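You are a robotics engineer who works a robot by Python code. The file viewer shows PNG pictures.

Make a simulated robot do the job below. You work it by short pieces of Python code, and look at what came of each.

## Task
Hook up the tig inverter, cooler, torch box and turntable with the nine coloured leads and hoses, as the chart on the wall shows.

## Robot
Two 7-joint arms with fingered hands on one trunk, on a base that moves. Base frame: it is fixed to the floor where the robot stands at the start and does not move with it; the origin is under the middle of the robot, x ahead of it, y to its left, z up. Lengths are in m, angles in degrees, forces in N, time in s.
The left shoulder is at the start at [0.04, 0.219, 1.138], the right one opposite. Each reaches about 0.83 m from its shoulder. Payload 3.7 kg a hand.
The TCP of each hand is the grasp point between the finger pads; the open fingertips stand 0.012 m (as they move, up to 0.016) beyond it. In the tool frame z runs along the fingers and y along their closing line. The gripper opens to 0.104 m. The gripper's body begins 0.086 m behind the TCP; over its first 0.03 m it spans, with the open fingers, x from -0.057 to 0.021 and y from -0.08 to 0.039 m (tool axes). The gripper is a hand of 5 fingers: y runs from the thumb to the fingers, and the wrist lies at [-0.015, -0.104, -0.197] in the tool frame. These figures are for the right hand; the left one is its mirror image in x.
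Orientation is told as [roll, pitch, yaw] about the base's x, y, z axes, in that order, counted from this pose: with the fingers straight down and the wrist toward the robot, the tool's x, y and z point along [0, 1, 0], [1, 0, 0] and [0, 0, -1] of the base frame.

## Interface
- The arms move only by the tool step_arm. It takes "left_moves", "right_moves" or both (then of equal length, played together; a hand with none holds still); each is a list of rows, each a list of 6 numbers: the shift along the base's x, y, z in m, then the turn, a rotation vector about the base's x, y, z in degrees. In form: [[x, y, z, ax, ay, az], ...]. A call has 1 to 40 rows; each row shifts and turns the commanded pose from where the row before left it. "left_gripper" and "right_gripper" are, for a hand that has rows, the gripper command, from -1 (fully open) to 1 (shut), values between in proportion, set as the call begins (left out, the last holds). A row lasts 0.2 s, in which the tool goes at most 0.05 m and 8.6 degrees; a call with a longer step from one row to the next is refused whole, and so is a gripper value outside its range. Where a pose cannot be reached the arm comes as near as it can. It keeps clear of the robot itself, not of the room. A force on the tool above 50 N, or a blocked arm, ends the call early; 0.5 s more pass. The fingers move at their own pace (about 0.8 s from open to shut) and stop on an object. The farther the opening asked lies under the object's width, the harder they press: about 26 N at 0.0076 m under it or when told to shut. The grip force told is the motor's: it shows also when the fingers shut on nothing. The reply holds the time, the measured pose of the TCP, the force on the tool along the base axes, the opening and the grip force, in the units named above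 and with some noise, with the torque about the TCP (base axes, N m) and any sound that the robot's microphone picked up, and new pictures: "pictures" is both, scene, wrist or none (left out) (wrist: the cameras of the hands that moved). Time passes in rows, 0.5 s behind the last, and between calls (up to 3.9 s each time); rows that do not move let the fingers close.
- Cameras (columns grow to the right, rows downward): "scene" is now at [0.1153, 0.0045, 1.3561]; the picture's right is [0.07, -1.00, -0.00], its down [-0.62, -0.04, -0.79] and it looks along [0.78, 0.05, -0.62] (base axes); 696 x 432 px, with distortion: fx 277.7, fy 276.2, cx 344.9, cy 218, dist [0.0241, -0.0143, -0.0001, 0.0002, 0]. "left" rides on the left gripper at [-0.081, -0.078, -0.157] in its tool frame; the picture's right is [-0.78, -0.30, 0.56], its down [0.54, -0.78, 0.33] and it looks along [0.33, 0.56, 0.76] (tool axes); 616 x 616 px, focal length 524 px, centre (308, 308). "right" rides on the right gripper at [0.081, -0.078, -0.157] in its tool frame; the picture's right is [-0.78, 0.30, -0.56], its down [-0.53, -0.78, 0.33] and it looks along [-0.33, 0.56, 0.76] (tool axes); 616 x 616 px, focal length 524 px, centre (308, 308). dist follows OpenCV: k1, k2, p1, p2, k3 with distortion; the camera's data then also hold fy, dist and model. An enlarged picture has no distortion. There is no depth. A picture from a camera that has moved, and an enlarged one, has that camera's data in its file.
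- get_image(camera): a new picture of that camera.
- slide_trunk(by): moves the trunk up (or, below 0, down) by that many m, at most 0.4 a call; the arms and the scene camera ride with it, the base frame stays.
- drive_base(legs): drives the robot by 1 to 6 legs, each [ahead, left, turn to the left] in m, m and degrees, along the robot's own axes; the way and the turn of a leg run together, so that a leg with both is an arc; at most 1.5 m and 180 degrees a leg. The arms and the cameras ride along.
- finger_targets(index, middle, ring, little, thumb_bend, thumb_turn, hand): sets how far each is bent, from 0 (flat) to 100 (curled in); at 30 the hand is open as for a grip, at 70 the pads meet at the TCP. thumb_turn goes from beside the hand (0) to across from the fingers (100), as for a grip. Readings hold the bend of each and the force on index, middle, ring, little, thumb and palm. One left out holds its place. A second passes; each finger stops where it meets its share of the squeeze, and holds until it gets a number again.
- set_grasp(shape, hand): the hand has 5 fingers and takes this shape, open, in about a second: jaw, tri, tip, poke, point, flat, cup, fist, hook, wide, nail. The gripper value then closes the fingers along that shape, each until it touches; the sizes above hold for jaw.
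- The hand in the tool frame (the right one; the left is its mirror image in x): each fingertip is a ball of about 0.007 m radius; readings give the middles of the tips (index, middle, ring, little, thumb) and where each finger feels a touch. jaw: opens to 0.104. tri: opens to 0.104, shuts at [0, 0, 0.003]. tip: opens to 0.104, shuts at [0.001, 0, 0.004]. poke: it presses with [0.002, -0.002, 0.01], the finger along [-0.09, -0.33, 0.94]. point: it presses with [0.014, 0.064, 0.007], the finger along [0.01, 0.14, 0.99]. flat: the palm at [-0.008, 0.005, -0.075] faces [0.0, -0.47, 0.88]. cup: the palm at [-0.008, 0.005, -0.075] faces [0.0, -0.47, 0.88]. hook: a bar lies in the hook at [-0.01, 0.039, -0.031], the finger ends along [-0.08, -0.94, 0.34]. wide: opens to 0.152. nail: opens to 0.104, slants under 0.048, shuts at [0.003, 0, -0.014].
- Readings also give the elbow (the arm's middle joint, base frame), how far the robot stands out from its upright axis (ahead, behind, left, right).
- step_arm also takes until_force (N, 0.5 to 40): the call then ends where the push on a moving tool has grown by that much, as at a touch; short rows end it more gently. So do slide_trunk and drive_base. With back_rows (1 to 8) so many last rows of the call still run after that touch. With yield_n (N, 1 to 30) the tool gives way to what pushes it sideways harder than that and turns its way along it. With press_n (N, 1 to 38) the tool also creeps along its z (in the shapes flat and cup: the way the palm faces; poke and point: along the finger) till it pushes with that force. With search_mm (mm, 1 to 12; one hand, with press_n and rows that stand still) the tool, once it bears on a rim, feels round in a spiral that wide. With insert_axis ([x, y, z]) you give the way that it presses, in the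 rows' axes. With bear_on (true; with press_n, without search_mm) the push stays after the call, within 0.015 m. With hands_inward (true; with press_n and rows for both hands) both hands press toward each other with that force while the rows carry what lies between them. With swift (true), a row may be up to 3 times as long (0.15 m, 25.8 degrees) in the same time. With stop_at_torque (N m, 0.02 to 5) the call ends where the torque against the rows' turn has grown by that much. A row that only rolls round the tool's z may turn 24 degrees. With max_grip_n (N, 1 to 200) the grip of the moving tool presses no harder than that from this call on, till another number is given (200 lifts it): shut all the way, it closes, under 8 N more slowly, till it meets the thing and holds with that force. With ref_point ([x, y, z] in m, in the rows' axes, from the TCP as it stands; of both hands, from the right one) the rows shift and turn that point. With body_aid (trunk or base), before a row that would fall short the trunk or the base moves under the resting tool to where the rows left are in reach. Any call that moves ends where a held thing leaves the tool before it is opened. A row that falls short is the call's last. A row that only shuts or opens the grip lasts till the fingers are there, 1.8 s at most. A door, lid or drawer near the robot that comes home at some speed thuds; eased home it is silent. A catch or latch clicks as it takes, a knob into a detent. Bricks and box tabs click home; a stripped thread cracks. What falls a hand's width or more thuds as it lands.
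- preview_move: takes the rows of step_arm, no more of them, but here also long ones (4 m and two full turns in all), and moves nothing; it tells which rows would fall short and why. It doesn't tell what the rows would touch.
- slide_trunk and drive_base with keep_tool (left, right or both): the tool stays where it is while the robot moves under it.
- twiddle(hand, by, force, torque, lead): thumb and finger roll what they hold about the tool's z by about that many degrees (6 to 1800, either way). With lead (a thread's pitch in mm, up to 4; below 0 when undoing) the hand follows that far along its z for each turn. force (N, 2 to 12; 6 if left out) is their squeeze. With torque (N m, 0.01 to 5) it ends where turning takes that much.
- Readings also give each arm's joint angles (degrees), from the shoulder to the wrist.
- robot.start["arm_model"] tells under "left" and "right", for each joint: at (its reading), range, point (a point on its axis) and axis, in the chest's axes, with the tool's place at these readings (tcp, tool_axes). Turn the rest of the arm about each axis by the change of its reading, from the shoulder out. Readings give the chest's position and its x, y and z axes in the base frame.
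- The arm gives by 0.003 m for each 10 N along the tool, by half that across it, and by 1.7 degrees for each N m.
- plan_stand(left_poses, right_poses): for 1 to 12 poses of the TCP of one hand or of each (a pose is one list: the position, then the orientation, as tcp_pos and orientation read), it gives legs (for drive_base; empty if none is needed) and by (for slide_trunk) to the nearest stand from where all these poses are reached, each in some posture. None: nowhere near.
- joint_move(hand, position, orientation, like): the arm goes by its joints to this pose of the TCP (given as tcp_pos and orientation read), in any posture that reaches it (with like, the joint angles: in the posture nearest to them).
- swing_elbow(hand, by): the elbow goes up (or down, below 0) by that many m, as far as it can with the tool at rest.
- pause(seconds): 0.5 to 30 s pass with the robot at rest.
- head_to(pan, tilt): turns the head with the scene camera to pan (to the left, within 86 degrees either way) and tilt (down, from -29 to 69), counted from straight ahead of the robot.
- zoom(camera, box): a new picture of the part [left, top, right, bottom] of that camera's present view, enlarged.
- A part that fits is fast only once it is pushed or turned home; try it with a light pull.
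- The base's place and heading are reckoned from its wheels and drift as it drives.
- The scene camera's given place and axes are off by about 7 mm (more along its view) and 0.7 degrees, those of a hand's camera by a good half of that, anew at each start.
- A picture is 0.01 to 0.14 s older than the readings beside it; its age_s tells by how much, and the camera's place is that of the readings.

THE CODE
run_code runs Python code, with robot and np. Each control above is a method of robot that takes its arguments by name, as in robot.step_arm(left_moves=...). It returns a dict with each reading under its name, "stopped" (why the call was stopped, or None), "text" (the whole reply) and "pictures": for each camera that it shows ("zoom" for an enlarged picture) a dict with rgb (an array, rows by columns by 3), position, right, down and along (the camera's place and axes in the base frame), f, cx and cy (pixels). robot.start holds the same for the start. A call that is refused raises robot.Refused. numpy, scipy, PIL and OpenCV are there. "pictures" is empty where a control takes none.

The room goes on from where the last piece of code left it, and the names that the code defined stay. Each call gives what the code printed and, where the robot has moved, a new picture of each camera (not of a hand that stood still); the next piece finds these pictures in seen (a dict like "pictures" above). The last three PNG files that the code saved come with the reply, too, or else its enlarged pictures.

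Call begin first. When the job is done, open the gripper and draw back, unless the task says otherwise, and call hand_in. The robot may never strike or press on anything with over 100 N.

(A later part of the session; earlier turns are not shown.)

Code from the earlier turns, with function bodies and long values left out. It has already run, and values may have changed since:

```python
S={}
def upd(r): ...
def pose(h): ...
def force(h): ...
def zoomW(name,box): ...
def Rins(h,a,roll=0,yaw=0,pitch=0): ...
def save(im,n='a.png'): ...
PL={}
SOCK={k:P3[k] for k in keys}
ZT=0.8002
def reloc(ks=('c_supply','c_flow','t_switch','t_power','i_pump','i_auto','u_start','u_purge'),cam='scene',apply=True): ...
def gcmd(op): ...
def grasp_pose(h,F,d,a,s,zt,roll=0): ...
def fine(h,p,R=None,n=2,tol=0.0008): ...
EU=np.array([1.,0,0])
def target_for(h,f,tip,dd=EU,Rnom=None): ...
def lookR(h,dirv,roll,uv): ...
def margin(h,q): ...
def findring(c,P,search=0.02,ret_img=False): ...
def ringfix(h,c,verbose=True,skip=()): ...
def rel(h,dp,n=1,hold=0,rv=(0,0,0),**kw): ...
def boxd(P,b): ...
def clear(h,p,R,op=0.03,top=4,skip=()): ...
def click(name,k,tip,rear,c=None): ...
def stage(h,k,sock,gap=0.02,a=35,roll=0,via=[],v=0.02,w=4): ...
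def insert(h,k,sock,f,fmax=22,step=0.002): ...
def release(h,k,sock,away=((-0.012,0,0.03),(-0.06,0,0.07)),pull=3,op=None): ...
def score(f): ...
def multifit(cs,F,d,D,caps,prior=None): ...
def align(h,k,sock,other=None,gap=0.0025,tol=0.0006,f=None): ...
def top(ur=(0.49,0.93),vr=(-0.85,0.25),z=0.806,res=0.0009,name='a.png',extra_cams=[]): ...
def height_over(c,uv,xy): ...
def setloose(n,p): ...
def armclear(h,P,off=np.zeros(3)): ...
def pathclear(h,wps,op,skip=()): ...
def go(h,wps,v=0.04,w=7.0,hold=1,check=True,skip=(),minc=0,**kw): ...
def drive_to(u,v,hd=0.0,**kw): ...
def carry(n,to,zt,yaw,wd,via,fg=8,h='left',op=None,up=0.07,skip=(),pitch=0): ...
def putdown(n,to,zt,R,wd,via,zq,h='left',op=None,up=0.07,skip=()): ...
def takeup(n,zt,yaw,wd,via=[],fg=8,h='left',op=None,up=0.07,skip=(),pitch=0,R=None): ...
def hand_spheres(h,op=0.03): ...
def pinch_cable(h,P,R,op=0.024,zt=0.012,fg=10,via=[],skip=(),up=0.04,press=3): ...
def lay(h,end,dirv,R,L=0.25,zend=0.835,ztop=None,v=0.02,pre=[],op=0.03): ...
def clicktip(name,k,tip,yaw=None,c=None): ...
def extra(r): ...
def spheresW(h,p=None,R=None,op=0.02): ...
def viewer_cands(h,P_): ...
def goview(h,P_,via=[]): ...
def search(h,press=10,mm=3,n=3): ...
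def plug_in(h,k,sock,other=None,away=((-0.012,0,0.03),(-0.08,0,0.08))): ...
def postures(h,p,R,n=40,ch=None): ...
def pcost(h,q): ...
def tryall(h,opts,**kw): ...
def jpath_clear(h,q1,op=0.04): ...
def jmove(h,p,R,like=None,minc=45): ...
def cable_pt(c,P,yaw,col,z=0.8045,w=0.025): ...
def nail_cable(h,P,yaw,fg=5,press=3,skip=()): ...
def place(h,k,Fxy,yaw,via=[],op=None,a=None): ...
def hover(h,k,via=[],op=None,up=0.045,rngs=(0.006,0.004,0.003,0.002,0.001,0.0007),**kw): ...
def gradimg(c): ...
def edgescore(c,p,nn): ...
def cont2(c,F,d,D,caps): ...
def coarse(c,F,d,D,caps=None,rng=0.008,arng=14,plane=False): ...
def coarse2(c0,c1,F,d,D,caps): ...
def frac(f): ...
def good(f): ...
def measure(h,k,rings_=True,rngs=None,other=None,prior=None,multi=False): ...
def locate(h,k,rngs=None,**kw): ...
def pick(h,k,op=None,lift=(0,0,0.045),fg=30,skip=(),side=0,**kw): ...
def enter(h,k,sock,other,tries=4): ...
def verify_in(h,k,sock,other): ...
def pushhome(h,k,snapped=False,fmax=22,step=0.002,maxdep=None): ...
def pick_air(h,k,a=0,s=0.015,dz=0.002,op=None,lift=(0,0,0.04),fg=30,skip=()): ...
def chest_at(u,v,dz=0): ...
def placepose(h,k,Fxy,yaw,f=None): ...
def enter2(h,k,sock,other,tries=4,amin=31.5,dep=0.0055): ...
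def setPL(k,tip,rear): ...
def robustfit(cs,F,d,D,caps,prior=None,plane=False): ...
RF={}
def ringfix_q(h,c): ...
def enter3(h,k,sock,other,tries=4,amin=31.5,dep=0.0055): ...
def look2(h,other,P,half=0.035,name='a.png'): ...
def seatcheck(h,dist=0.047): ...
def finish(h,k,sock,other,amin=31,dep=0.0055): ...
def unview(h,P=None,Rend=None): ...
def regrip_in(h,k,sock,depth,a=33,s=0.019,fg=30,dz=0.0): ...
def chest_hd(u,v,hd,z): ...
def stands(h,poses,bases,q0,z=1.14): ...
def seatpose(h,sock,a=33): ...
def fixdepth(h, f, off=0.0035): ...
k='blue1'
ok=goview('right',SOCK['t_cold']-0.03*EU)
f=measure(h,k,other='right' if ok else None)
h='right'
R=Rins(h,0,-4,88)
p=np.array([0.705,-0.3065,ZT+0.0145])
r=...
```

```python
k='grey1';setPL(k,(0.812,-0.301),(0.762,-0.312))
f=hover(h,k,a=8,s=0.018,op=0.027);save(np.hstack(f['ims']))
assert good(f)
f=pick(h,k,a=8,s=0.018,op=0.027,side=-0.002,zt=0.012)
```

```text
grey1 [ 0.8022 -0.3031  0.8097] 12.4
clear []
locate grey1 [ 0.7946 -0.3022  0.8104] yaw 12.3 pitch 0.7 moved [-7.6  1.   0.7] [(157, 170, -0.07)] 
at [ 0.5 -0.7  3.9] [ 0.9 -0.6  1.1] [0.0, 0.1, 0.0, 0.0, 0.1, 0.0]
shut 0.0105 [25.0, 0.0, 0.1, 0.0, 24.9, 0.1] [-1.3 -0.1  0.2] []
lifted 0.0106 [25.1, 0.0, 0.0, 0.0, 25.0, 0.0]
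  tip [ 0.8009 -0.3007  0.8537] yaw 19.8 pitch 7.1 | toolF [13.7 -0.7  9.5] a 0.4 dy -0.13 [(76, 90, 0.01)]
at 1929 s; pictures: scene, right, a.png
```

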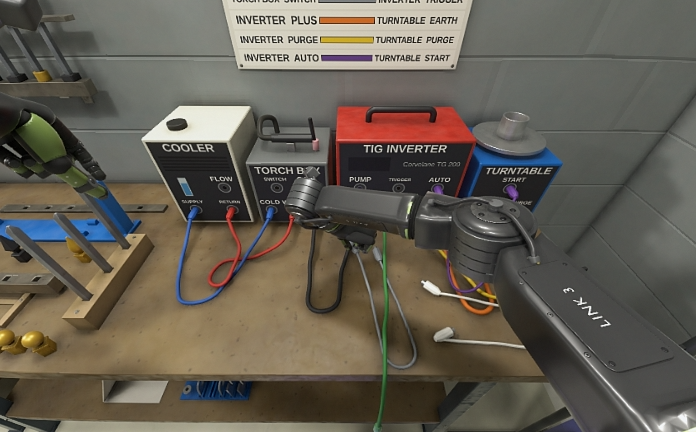

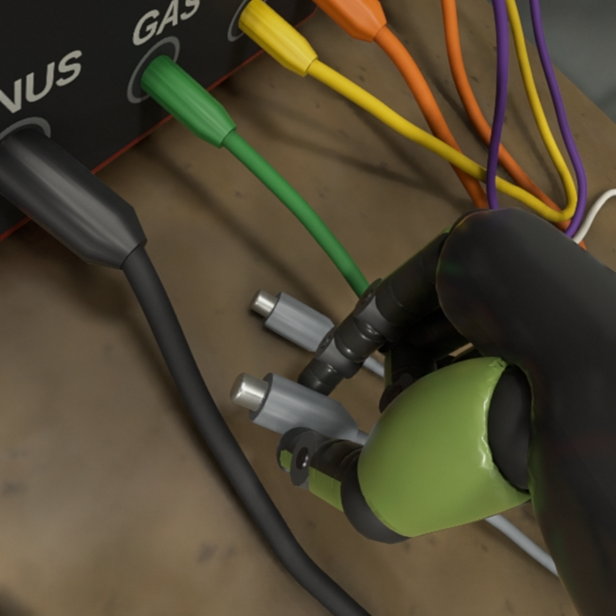

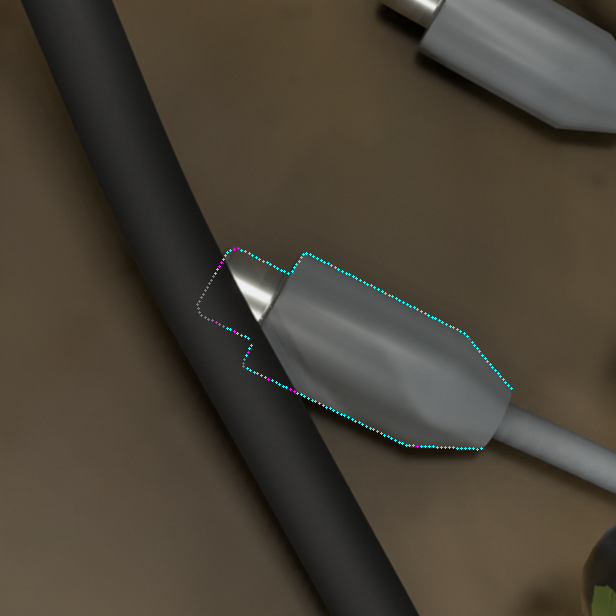

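```python
go('left',[(np.array([0.60,0.12,1.20]),None)])
go(h,[(np.array([0.72,-0.28,0.92]),Rins(h,5,0,25,-5))],v=0.015,w=4)
upd(robot.slide_trunk(by=min(0.08,S['trunk travel left (down, up)'][1]-0.005)))
go(h,[(np.array([0.66,-0.24,1.10]),Rins(h,0,0,40,-28)),(np.array([0.65,-0.23,1.25]),Rins(h,0,0,50,-48))],v=0.012,w=3,hold=2)
print(S[h+'_finger forces'],S[h+'_opening'],force(h).round(1))
save(zoomW('scene',[250,180,480,400])['rgb'],'a.png')
go(h,[(np.array([0.66,-0.25,1.38]),Rins(h,0,0,55,-60)),(np.array([0.68,-0.24,1.49]),Rins(h,0,0,58,-70))],v=0.01,w=3,hold=5)
print(S[h+'_finger forces'],S[h+'_opening'],force(h).round(1))
```

```text
[24.9, 0.0, 0.0, 0.0, 25.0, 0.0] 0.0105 [-0.2 -1.2 -0.7]
[25.1, 0.0, 0.0, 0.1, 25.2, 0.0] 0.0106 [ 0.3 -0.1 -0.7]
at 1946 s; pictures: scene, right, left, a.png
```

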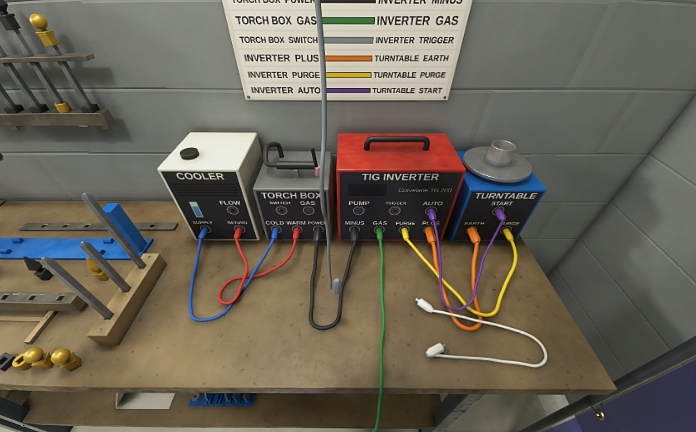

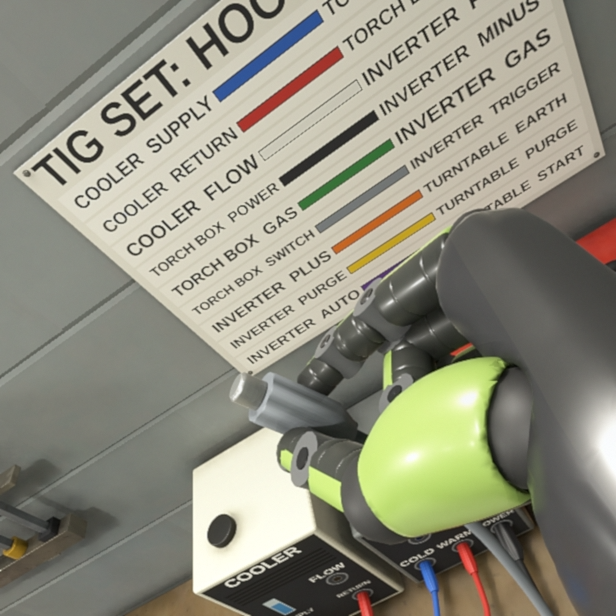

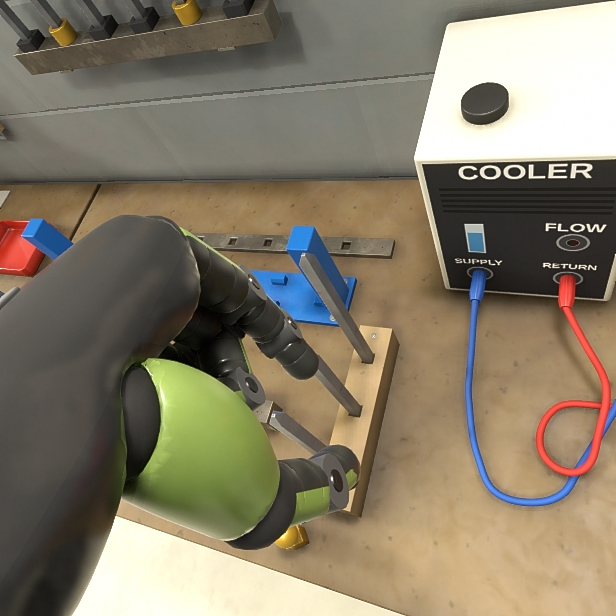

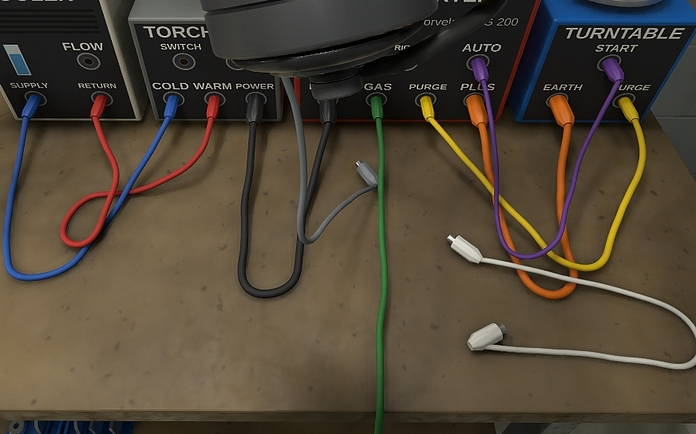

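```python
go(h,[(np.array([0.775,-0.115,1.48]),Rins(h,0,0,55,-68))],v=0.01,w=3,hold=8)
upd(robot.pause(seconds=5))
save(zoomW('scene',[200,180,430,400])['rgb'],'b.png')
go(h,[(np.array([0.775,-0.115,1.41]),Rins(h,0,0,55,-68))],v=0.01,w=3,hold=3)
go(h,[(np.array([0.72,-0.115,1.38]),Rins(h,0,0,53,-64)),(np.array([0.665,-0.115,1.32]),Rins(h,0,0,50,-56)),(np.array([0.615,-0.14,1.23]),Rins(h,0,0,47,-45)),(np.array([0.595,-0.22,1.13]),Rins(h,0,0,42,-30)),(np.array([0.62,-0.30,1.06]),Rins(h,0,0,35,-15))],v=0.015,w=4,hold=2)
upd(robot.slide_trunk(by=-0.08,keep_tool='left'))
f=measure(h,k,rings_=False);print(S[h+'_opening'],S[h+'_finger forces'])
top(vr=(-0.6,0.2))
```

```text
tip [ 0.6432 -0.2833  0.9776] yaw 41.2 pitch 12.3 | toolF [15.5  0.5 10.1] a 2.5 dy -0.11 [(76, 94, 0.2)] 
0.0102 [25.1, 0.0, 0.1, 0.0, 25.0, 0.0]
at 1974 s; pictures: scene, right, b.png, a.png
```

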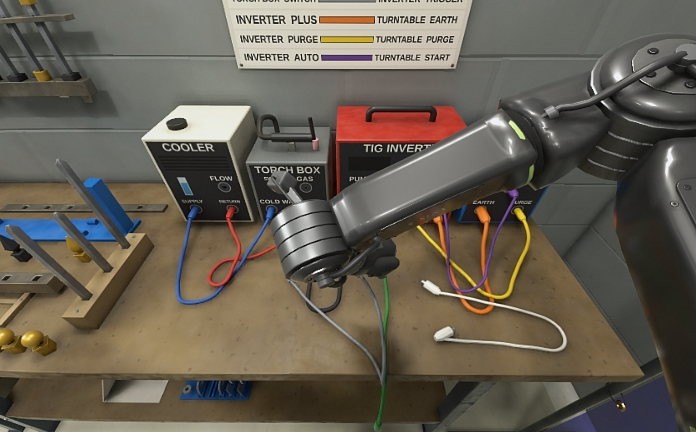

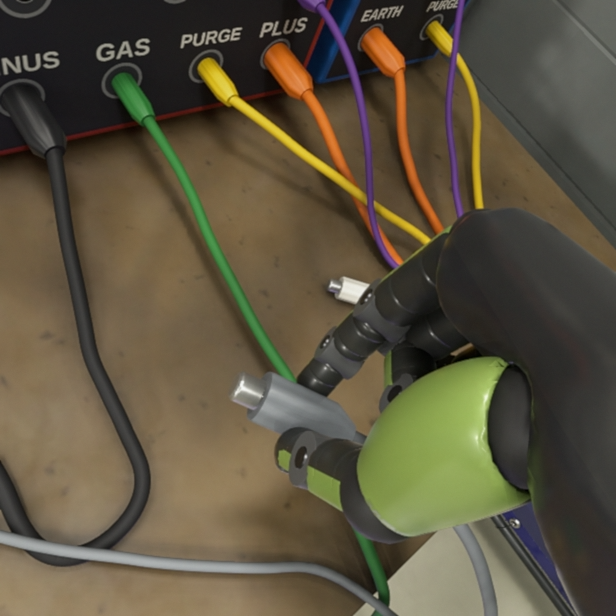

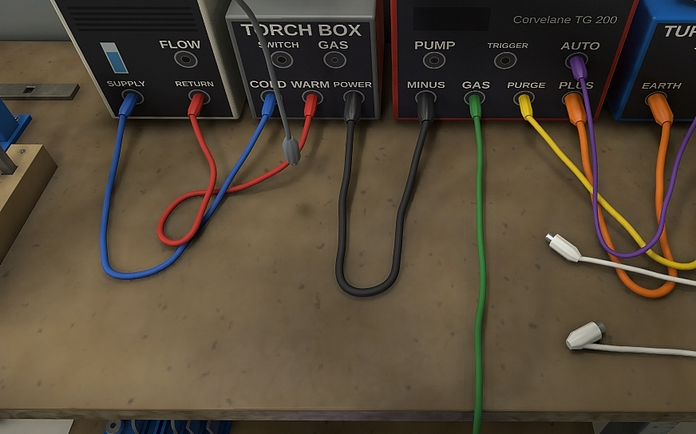

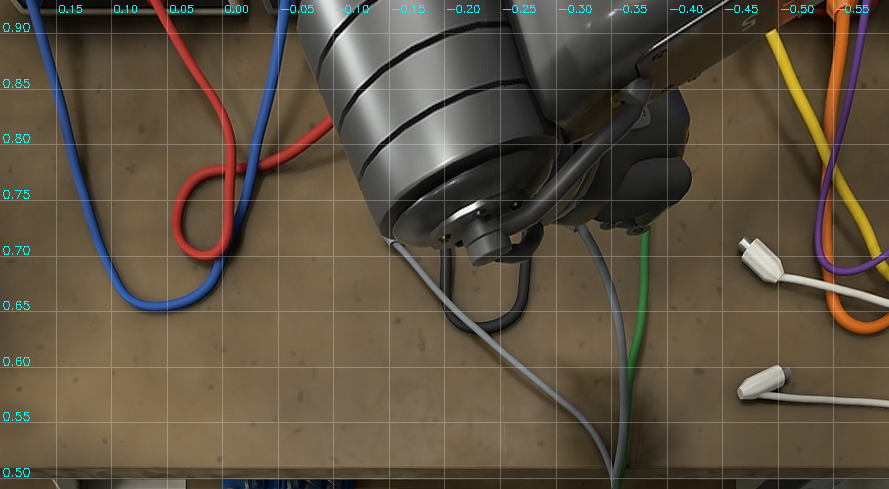

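```python
go(h,[(np.array([0.72,-0.325,0.90]),Rins(h,4,0,8,0))],v=0.015,w=4,hold=2)
f=measure(h,k,rings_=False)
place(h,k,(0.775,-0.325),8)
p,R=pose(h);go(h,[(p+[-0.02,-0.02,0.09],R),(np.array([0.69,-0.48,1.05]),Rins('right',15,0,40))])
top(vr=(-0.6,0.2))
```

```text
tip [ 0.7455 -0.3198  0.8924] yaw 12.9 pitch 0.7 | toolF [17.5 -1.1  9.1] a 3.4 dy -0.08 [(83, 93, 0.11)]
at 1985 s; pictures: scene, right, a.png
```

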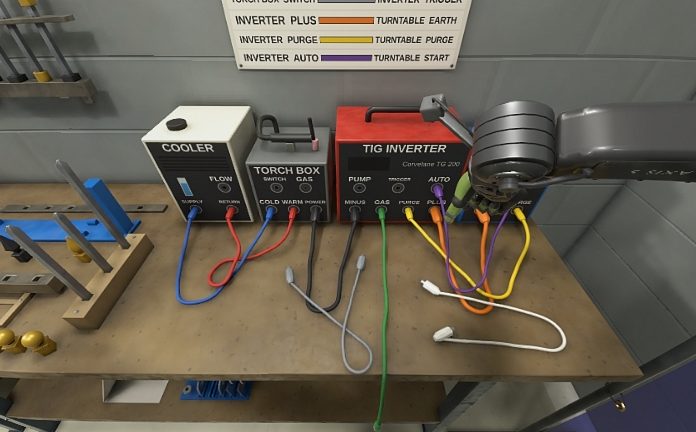

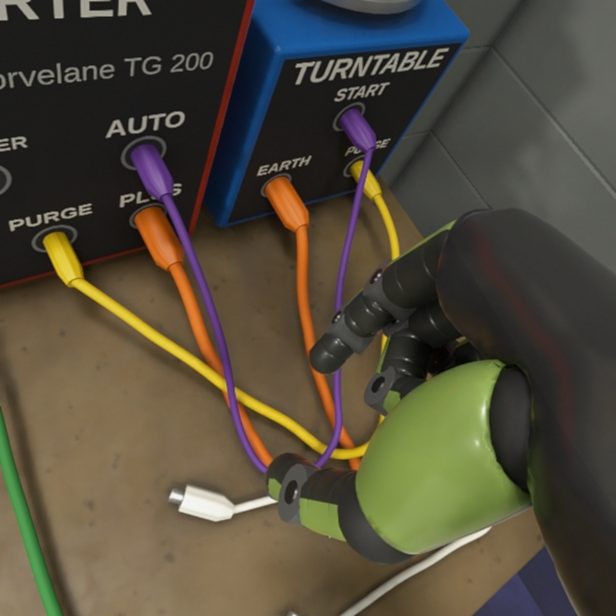

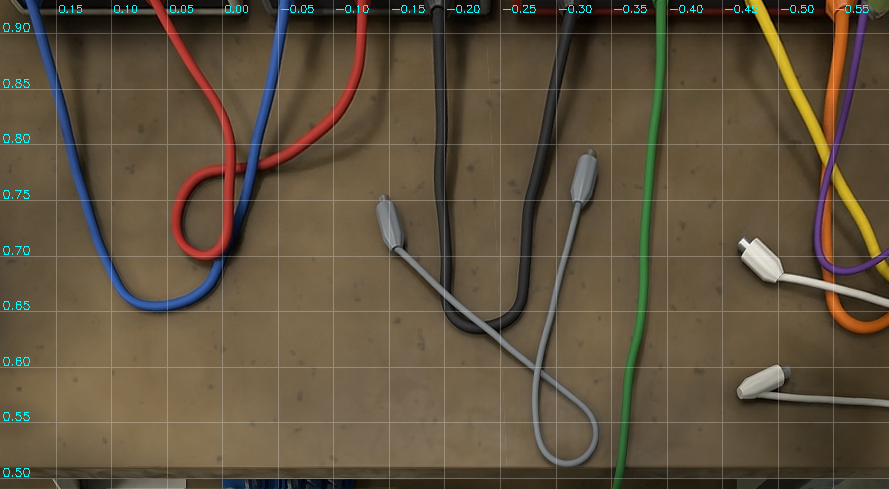

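```python
setPL('grey1',(0.792,-0.331),(0.748,-0.32));setPL('grey2',(0.750,-0.144),(0.707,-0.156))
drive_to(0.222,-0.31)
upd(robot.swing_elbow(hand='right',by=-0.05))
h='right';k='grey1'
f=hover(h,k,a=38);save(np.hstack(f['ims']));print(S[h+'_joint angles'])
assert good(f)
f=pick(h,k,a=38,zt=0.012)
fixdepth(h,f)
stage(h,k,'i_trigger',gap=0.025,a=38,via=[(np.array([0.78,-0.36,0.92]),Rins(h,38,0,-5))])
seatcheck(h,0.04)
ok=goview('left',SOCK['i_trigger']-0.03*EU,via=[(np.array([0.68,-0.05,1.08]),Rins('left',20,0,-55))])
f=measure(h,k,other='left' if ok else None);save(np.hstack(f['ims']));print(S[h+'_finger forces'],S[h+'_opening'],RF.get(h,[0]*5)[4],RF.get('left',[0]*5)[4])
```

```text
grey1 [ 0.7823 -0.3286  0.8097] -14.0
grey2 [ 0.7404 -0.1467  0.8097] 15.6
clear []
locate grey1 [ 0.7791 -0.3272  0.8103] yaw -14.6 pitch -1.8 moved [-3.2  1.4  0.6] [(176, 184, -0.14)] 
[80.9, -10.9, -107.5, 69.2, -121.3, 115.1, 17.1]
at [ 0.7 -1.6  0.6] [-0.6 -0.2  1.8] [0.0, 0.1, 0.0, 0.0, 1.9, 0.0]
shut 0.0144 [10.6, 0.0, 0.1, 0.0, 11.1, 0.0] [-0.  -0.7  0.8] []
lifted 0.0148 [10.7, 0.0, 0.0, 0.0, 10.8, 0.1]
  tip [ 0.7896 -0.3334  0.8539] yaw -17.5 pitch -0.5 | toolF [14.7  1.6 12.7] a 38.8 dy 0.05 [(93, 101, 0.01)] 
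depth shift mm 2.3 [13.8  2.6 14.6]
clear at seat [(6, 'idx', 'inv'), (8, 'thumb', 'inv'), (15, 'idx1', 'inv'), (26, 'idx2', 'inv')]
[] [94.7, 11.3, -110.1, 78.1, -128.1, 95.0, -9.8] 0.0152
seat: every row is in reach [  93.    7. -110.   64. -128.   89.  -17.] 26
viewer [ 0.8449 -0.1933  0.996 ] [ 25. -39. -84.] [64.6, 43.5, -61.7, 77.4, 135.3, -38.4, -86.7]
  tip [ 0.8842 -0.4221  0.9398] yaw 3.4 pitch 4.7 | toolF [12.4  1.3 12. ] a 34.0 dy -0.00 [(95, 102, -0.04), (98, 107, 0.08)] 
[11.2, 0.0, 0.0, 0.1, 11.2, 0.0] 0.0152 ['i_trigger'] ['t_gas', 'i_pump', 'i_trigger']
at 2010 s; pictures: scene, right, left, a.png
```

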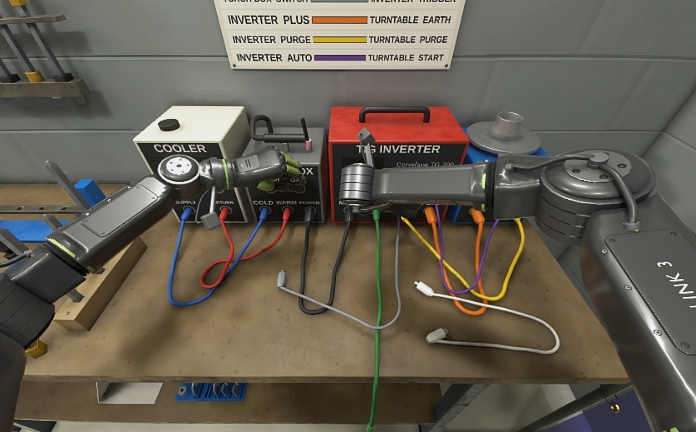

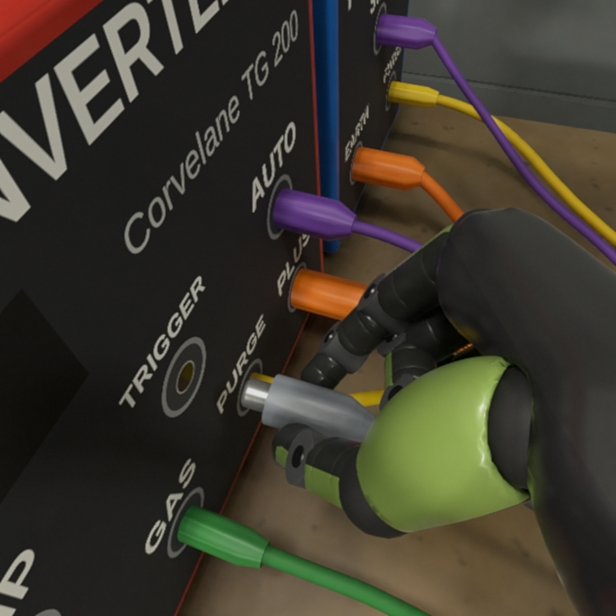

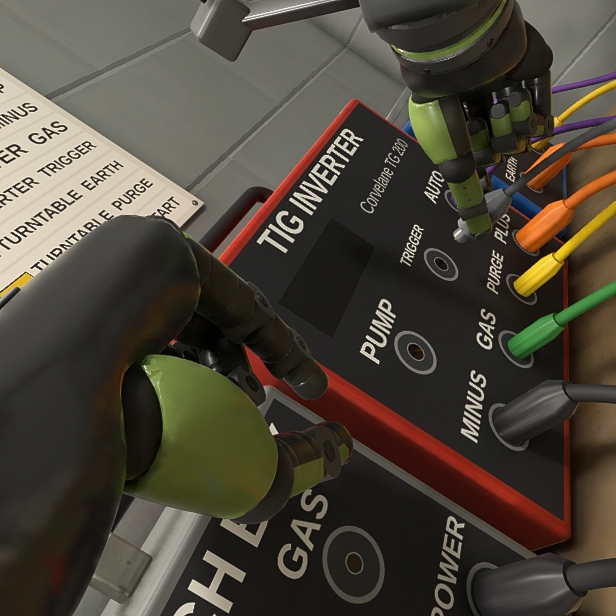

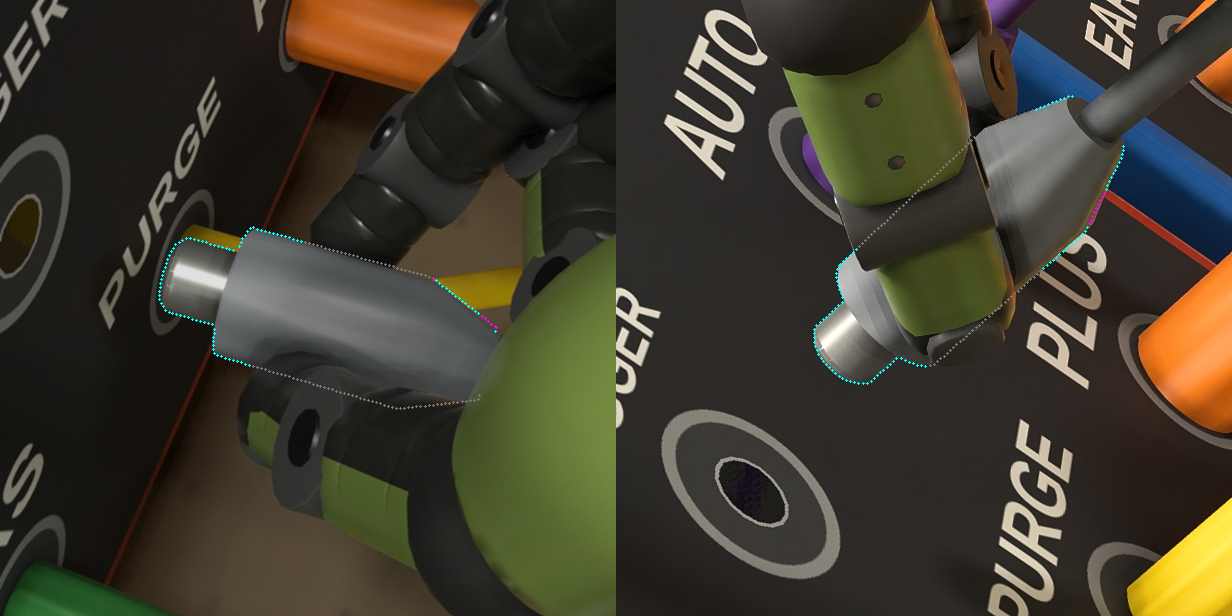

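```python
sn=finish(h,k,'i_trigger','left',amin=33,dep=0.005);print(sn)
```

```text
tip [ 0.8841 -0.422   0.9398] yaw 3.5 pitch 4.6 | toolF [12.5  1.3 11.8] a 34.1 dy -0.01 [(93, 102, -0.05), (98, 106, 0.1)] 
keep pitch 0
  tip [ 0.8968 -0.4207  0.9351] yaw -0.3 pitch 0.3 | toolF [13.6  1.7 12.6] a 33.7 dy -0.00 [(88, 103, -0.08), (80, 88, 0.07)] 
far err mm [-14.    1.6  -0.4] ['i_trigger'] ['t_gas', 'i_pump', 'i_trigger']
  tip [ 0.9053 -0.422   0.9357] yaw -0.1 pitch 0.4 | toolF [14.   2.  12.2] a 33.6 dy -0.01 [(96, 100, -0.05), (68, 79, 0.05)] 
err mm [-5.5  0.3  0.3]
  tip [ 0.9085 -0.4222  0.9346] yaw -0.0 pitch 0.5 | toolF [13.  0. 13.] a 33.5 dy -0.01 [(95, 102, -0.08), (71, 82, 0.05)] 
err mm [-2.3  0.2 -0.9]
  tip [ 0.9083 -0.423   0.9358] yaw -0.0 pitch 0.6 | toolF [12.   0.9 11.7] a 33.4 dy -0.01 [(90, 101, -0.06), (71, 82, 0.05)] 
err mm [-2.5 -0.6  0.4]
entered 2.3 [ 0.3 -0.3 -1. ] True
  tip [ 0.9133 -0.4207  0.9357] yaw -3.0 pitch -1.3 | toolF [12.8 -1.2 11.2] a 35.3 dy 0.04 [(79, 93, -0.11), (55, 74, -0.57)] 
in-hole check mm [2.5 1.7 0.3]
False [10.9, 0.0, 0.0, 0.0, 11.4, 0.1]
False
at 2020 s; pictures: scene, right, a.png, b.png
```

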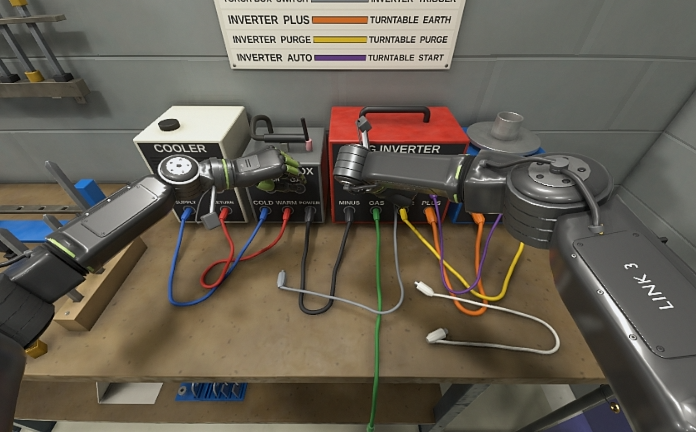

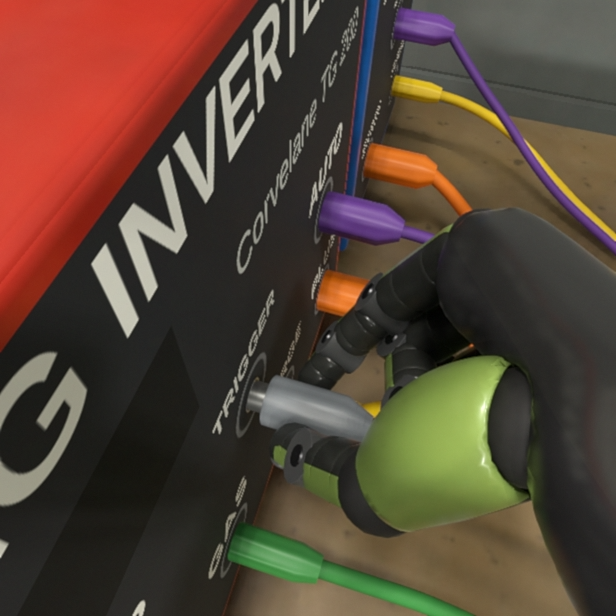

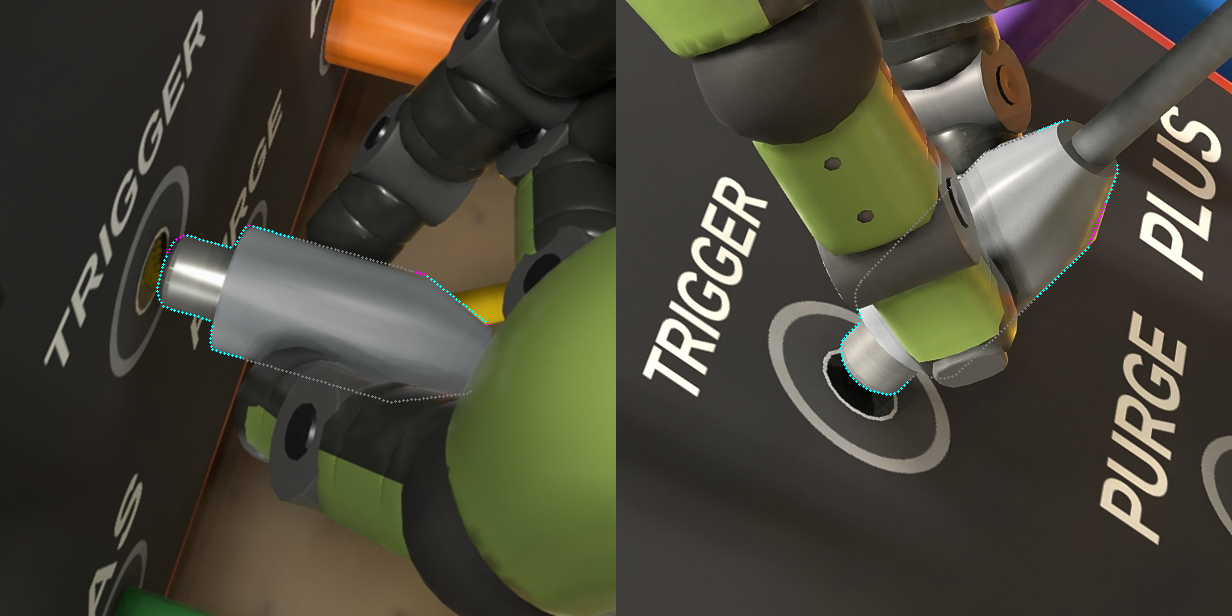

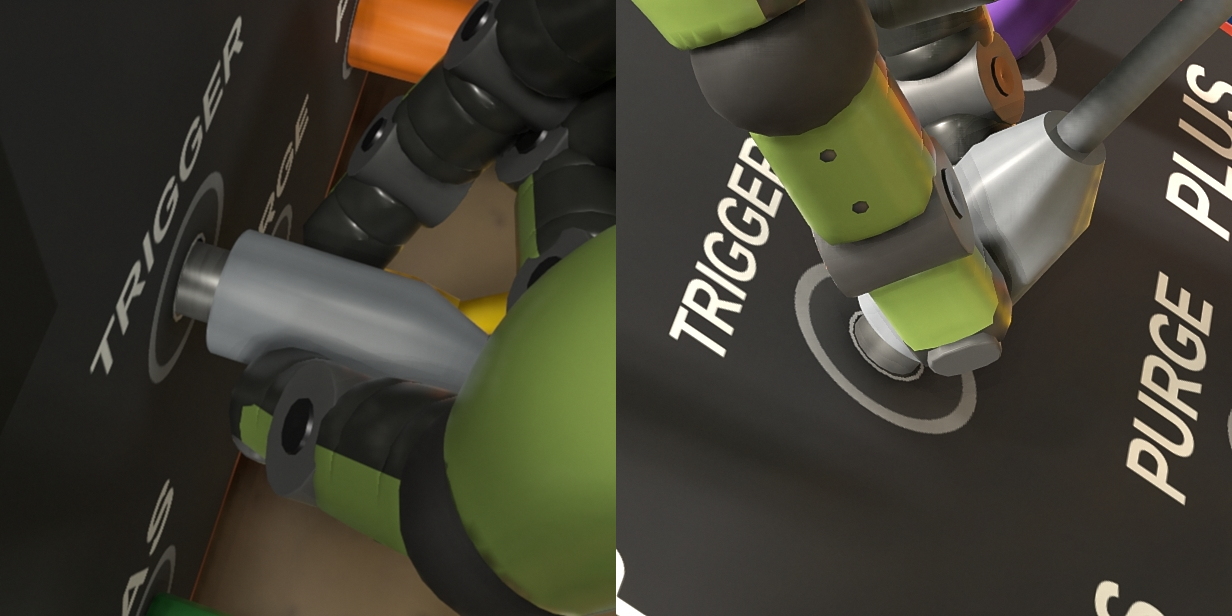

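```python
sn=pushhome(h,k,maxdep=0.012)
look2(h,'left',SOCK['i_trigger']-0.015*EU)
if sn: release(h,k,'i_trigger')
```

```text
1.4:-3,-1,-1 3.0:-6,-0,-0 3.6:-8,-0,-0 4.6:-8,-1,-0 5.9:-8,-1,-0 8.7:-9,0,-1['heard: snap'] 9.2:-14,-1,-0 9.5:-17,-1,-1
snapped True 0.0129 [25.9, 0.0, 0.0, 0.1, 24.9, 0.0]
pull -1.9:-4.5 -2.2:-4.5 -3.4:-1.8 -3.8:-0.9 -2.4:3.2
released [-0.1  0.6  0.2] []
at 2037 s; pictures: scene, right, a.png
```

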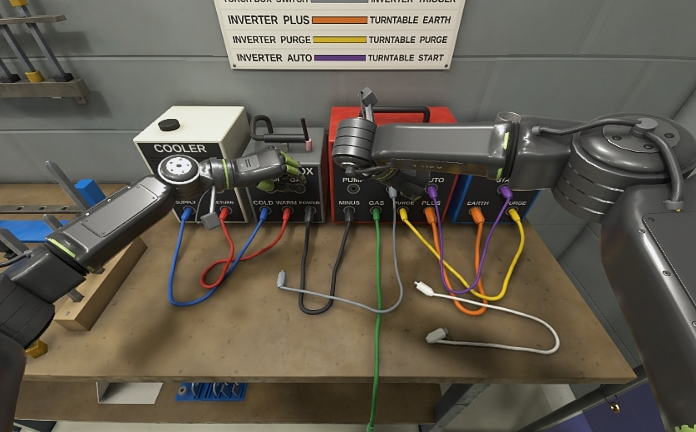

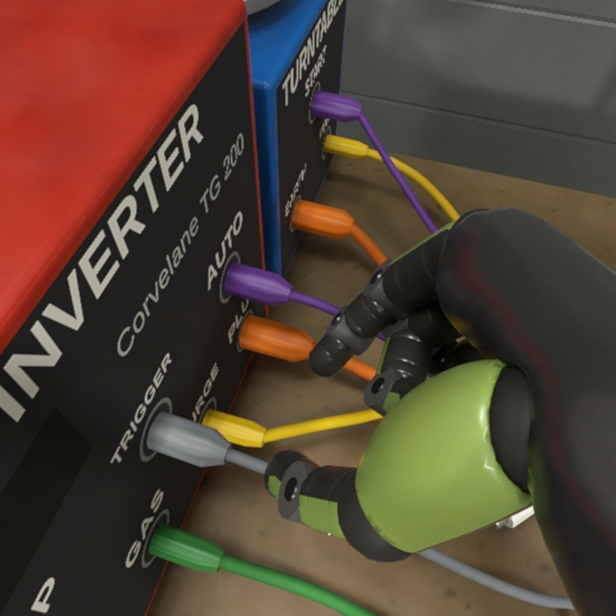

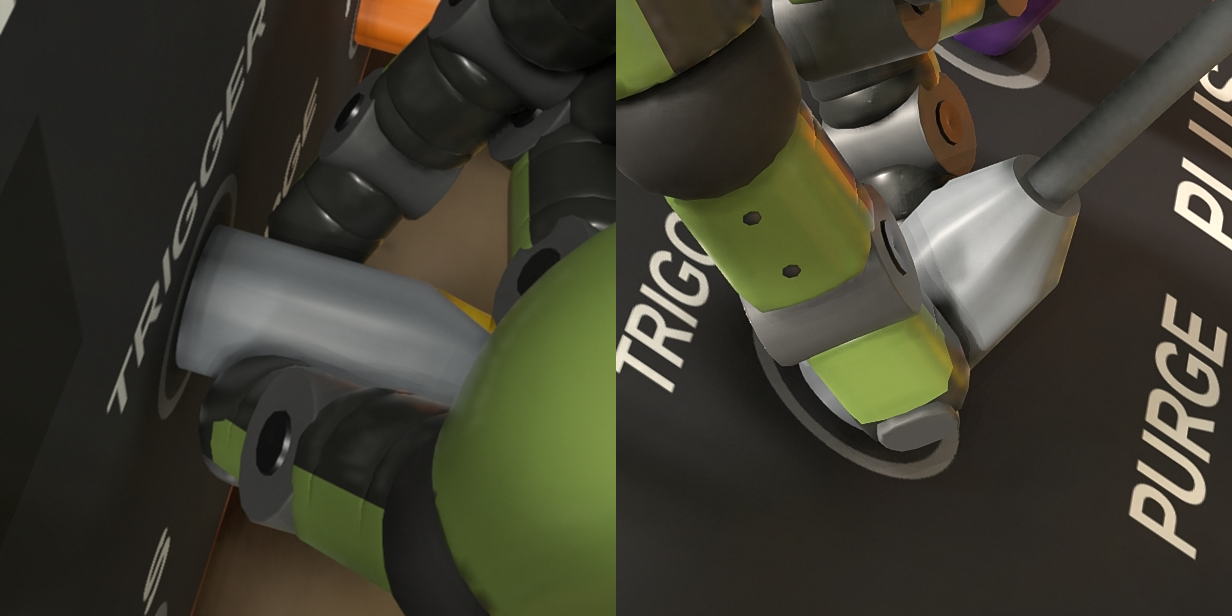

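```python
go('right',[(np.array([0.72,-0.56,1.08]),Rins('right',20,0,35))])
p,R=pose('left');go('left',[(p+[-0.04,0.01,0.06],R),(np.array([0.68,-0.03,1.08]),Rins('left',20,0,-55))]);print(S['left_joint angles'])
top(vr=(-0.6,0.2))
```

```text
[103.6, 71.2, -81.2, 126.8, 68.8, -87.3, 96.1]
at 2043 s; pictures: scene, right, left, a.png
```

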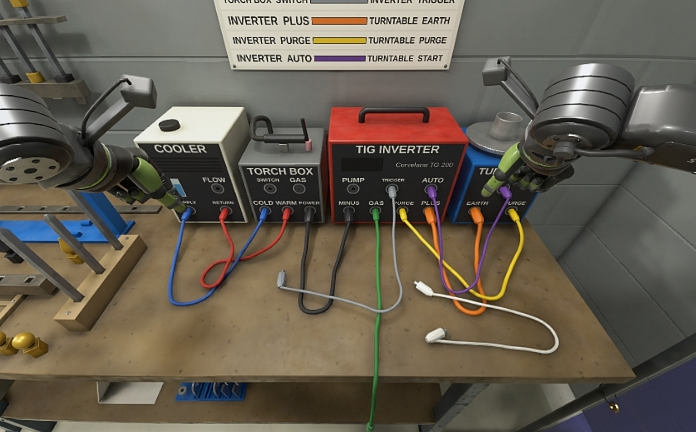

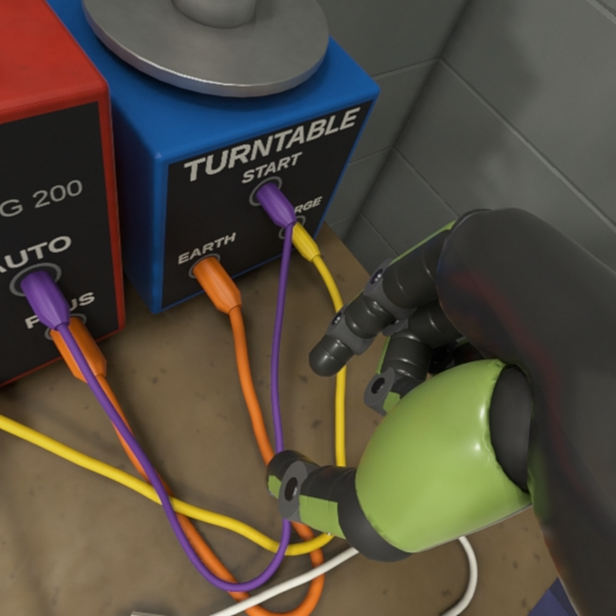

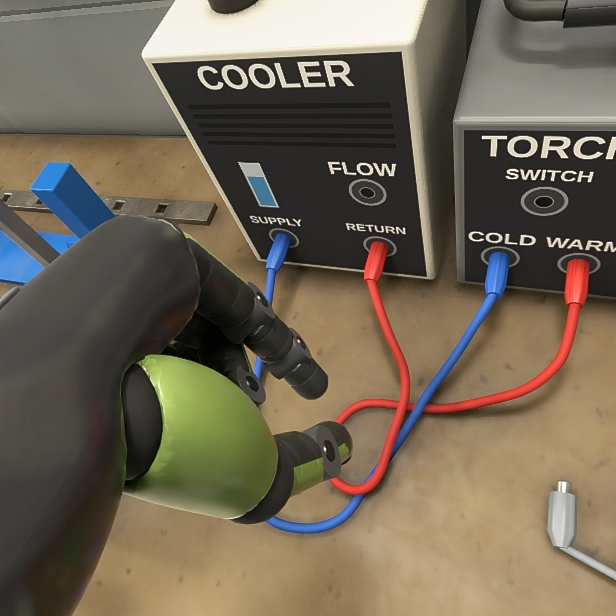

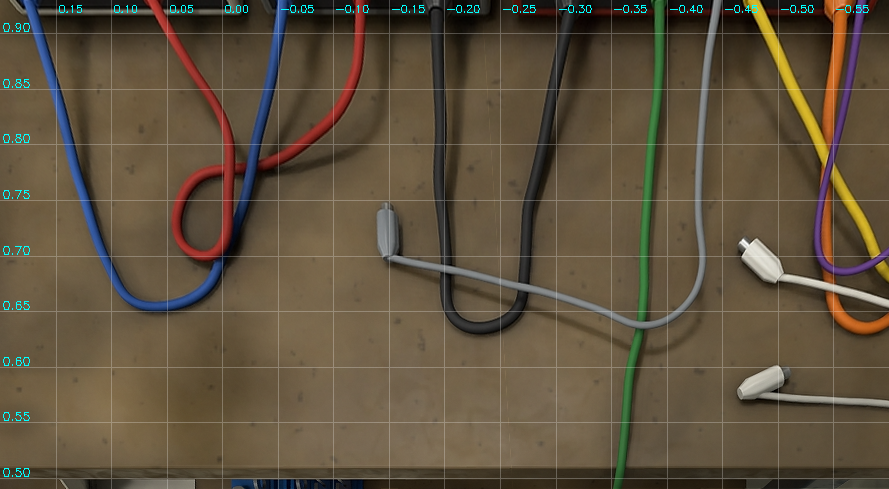

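```python
setPL('grey2',(0.743,-0.148),(0.70,-0.149))
h='left';k='grey2';F,d=PL[k]
pp=grasp_pose(h,F,d,a=36,s=0.018,zt=0.012)
stands(h,[pp,seatpose(h,'t_switch')],[(0.222,-0.31),(0.222,-0.35),(0.19,-0.33)],[74,30,-96,106,30,-105,166])
drive_to(0.21,-0.335)
f=hover(h,k,a=36);save(np.hstack(f['ims']));print(S[h+'_joint angles'])
assert good(f)
f=pick(h,k,a=36,zt=0.012)
fixdepth(h,f)
stage(h,k,'t_switch',gap=0.025,a=36,via=[(np.array([0.76,-0.13,0.93]),Rins(h,36,0,-3))])
seatcheck(h,0.04)
ok=goview('right',SOCK['t_switch']-0.03*EU)
f=measure(h,k,other='right' if ok else None);save(np.hstack(f['ims']));print(S[h+'_finger forces'],S[h+'_opening'],RF.get(h,[0]*5)[4],RF.get('right',[0]*5)[4])
```

```text
grey2 [ 0.733  -0.1482  0.8097] 1.3
(0.222, -0.31) [59, 27, -87, 103, 20, -114, 171] e0.018 m1 (108, 'link3', 'table') | [79, 18, -80, 67, 30, -100, 143] e0.000 m15 (95, 'link3', 'inv')
(0.222, -0.35) [59, 33, -87, 107, 20, -114, 171] e0.005 m1 (110, 'link3', 'table') | [79, 24, -79, 70, 30, -98, 142] e0.000 m17 (95, 'link3', 'inv')
(0.19, -0.33) [63, 27, -89, 99, 23, -112, 171] e0.000 m1 (111, 'link3', 'table') | [81, 16, -82, 56, 32, -93, 140] e0.000 m22 (95, 'link3', 'inv')
clear []
Traceback (most recent call last):
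  File "code218", line 6, in <module>
    f=hover(h,k,a=36);save(np.hstack(f['ims']));print(S[h+'_joint angles'])
  File "code98", line 5, in hover
    r=go(h,via+[(p+[0,0,up]-0.04*unit(d*[1,1,0])-R[:,1]*0.008,R)],**{h+'_gripper':gcmd(op)});upd(robot.pause(seconds=0.5))
  File "code62", line 36, in go
    if not t.startswith('every row'): raise RuntimeError(t.split('\n')[0])
                                      ^^^^^^^^^^^^^^^^^^^^^^^^^^^^^^^^^^^^
RuntimeError: left hand would fall short: row 8, 9 (row 8: joint 6, 7 at its end (1 is at the shoulder); short by 0.018 m and 5.0 degrees; another posture of the arm reaches the last pose; with body_aid the robot looks for a place from which the rows are in reach)
at 2044 s; pictures: scene, right, left
```

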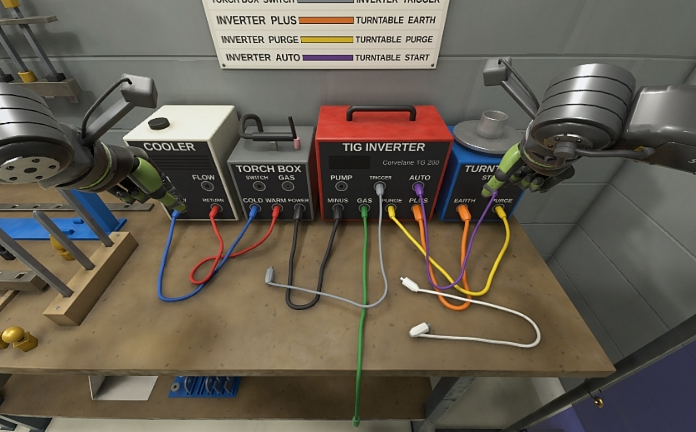

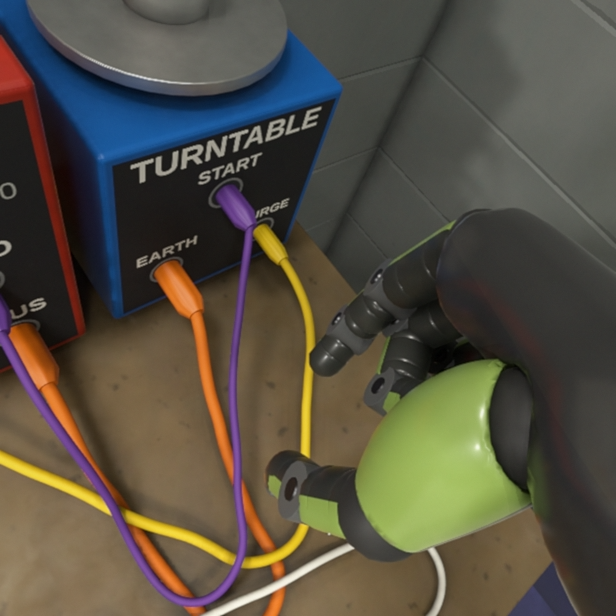

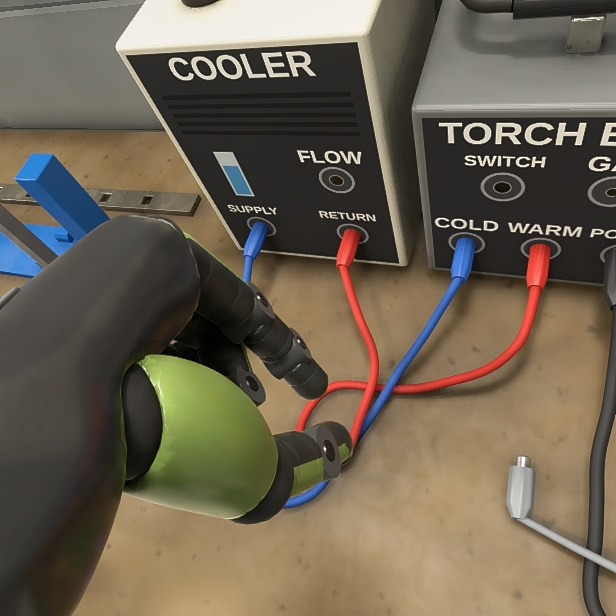

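```python
drive_to(0.145,-0.32)
f=hover(h,k,a=35);save(np.hstack(f['ims']));print(S[h+'_joint angles'])
assert good(f)
f=pick(h,k,a=35,zt=0.012)
fixdepth(h,f)
go(h,[(np.array([0.745,-0.13,0.93]),Rins(h,35,0,-5))],v=0.015,w=4)
drive_to(0.215,-0.315)
stage(h,k,'t_switch',gap=0.025,a=35)
seatcheck(h,0.04)
ok=goview('right',SOCK['t_switch']-0.03*EU)
f=measure(h,k,other='right' if ok else None);save(np.hstack(f['ims']));print(S[h+'_finger forces'],S[h+'_opening'],RF.get(h,[0]*5)[4],RF.get('right',[0]*5)[4])
```

```text
clear []
locate grey2 [ 0.7329 -0.1485  0.8104] yaw 2.6 pitch -2.1 moved [-0.1 -0.3  0.7] [(170, 181, -0.16)] 
[70.4, 24.9, -91.2, 99.9, 31.3, -114.9, 172.9]
at [-0.6  1.  -0.1] [0.  1.6 0.2] [0.1, 0.0, 0.0, 0.1, 0.7, 0.0]
shut 0.0122 [11.5, 0.1, 0.0, 0.0, 12.2, 0.0] [-0.1  0.   0.7] []
lifted 0.0122 [11.2, 0.0, 0.0, 0.0, 11.1, 0.0]
  tip [ 0.7428 -0.1506  0.8557] yaw 0.3 pitch 0.3 | toolF [-14.8  -3.9  12.8] a 34.8 dy -0.04 [(105, 105, -0.17)] 
depth shift mm 0.9 [-14.5  -3.5  13.6]
clear at seat [(5, 'thumb', 'torch'), (7, 'idx', 'torch'), (16, 'idx1', 'torch'), (19, 'th2', 'torch')]
[] [79.4, 23.6, -84.7, 77.9, 32.9, -103.8, 152.6] 0.0122
seat: every row is in reach [ 81.  18. -85.  63.  33. -97. 148.] 18
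viewer [ 0.8075 -0.4238  0.9587] [ -9. -29.  67.] [112.8, 35.3, -141.9, 85.1, -137.4, -25.1, -128.2]
  tip [ 0.8873 -0.105   0.9341] yaw 3.1 pitch 0.8 | toolF [-14.   -1.5  12.3] a 33.9 dy 0.02 [(102, 104, -0.1), (71, 88, -0.06)] 
[11.0, 0.1, 0.0, 0.1, 11.2, 0.0] 0.0119 ['c_flow', 't_switch'] ['t_switch', 't_gas', 'i_pump']
at 2069 s; pictures: scene, right, left, a.png
```

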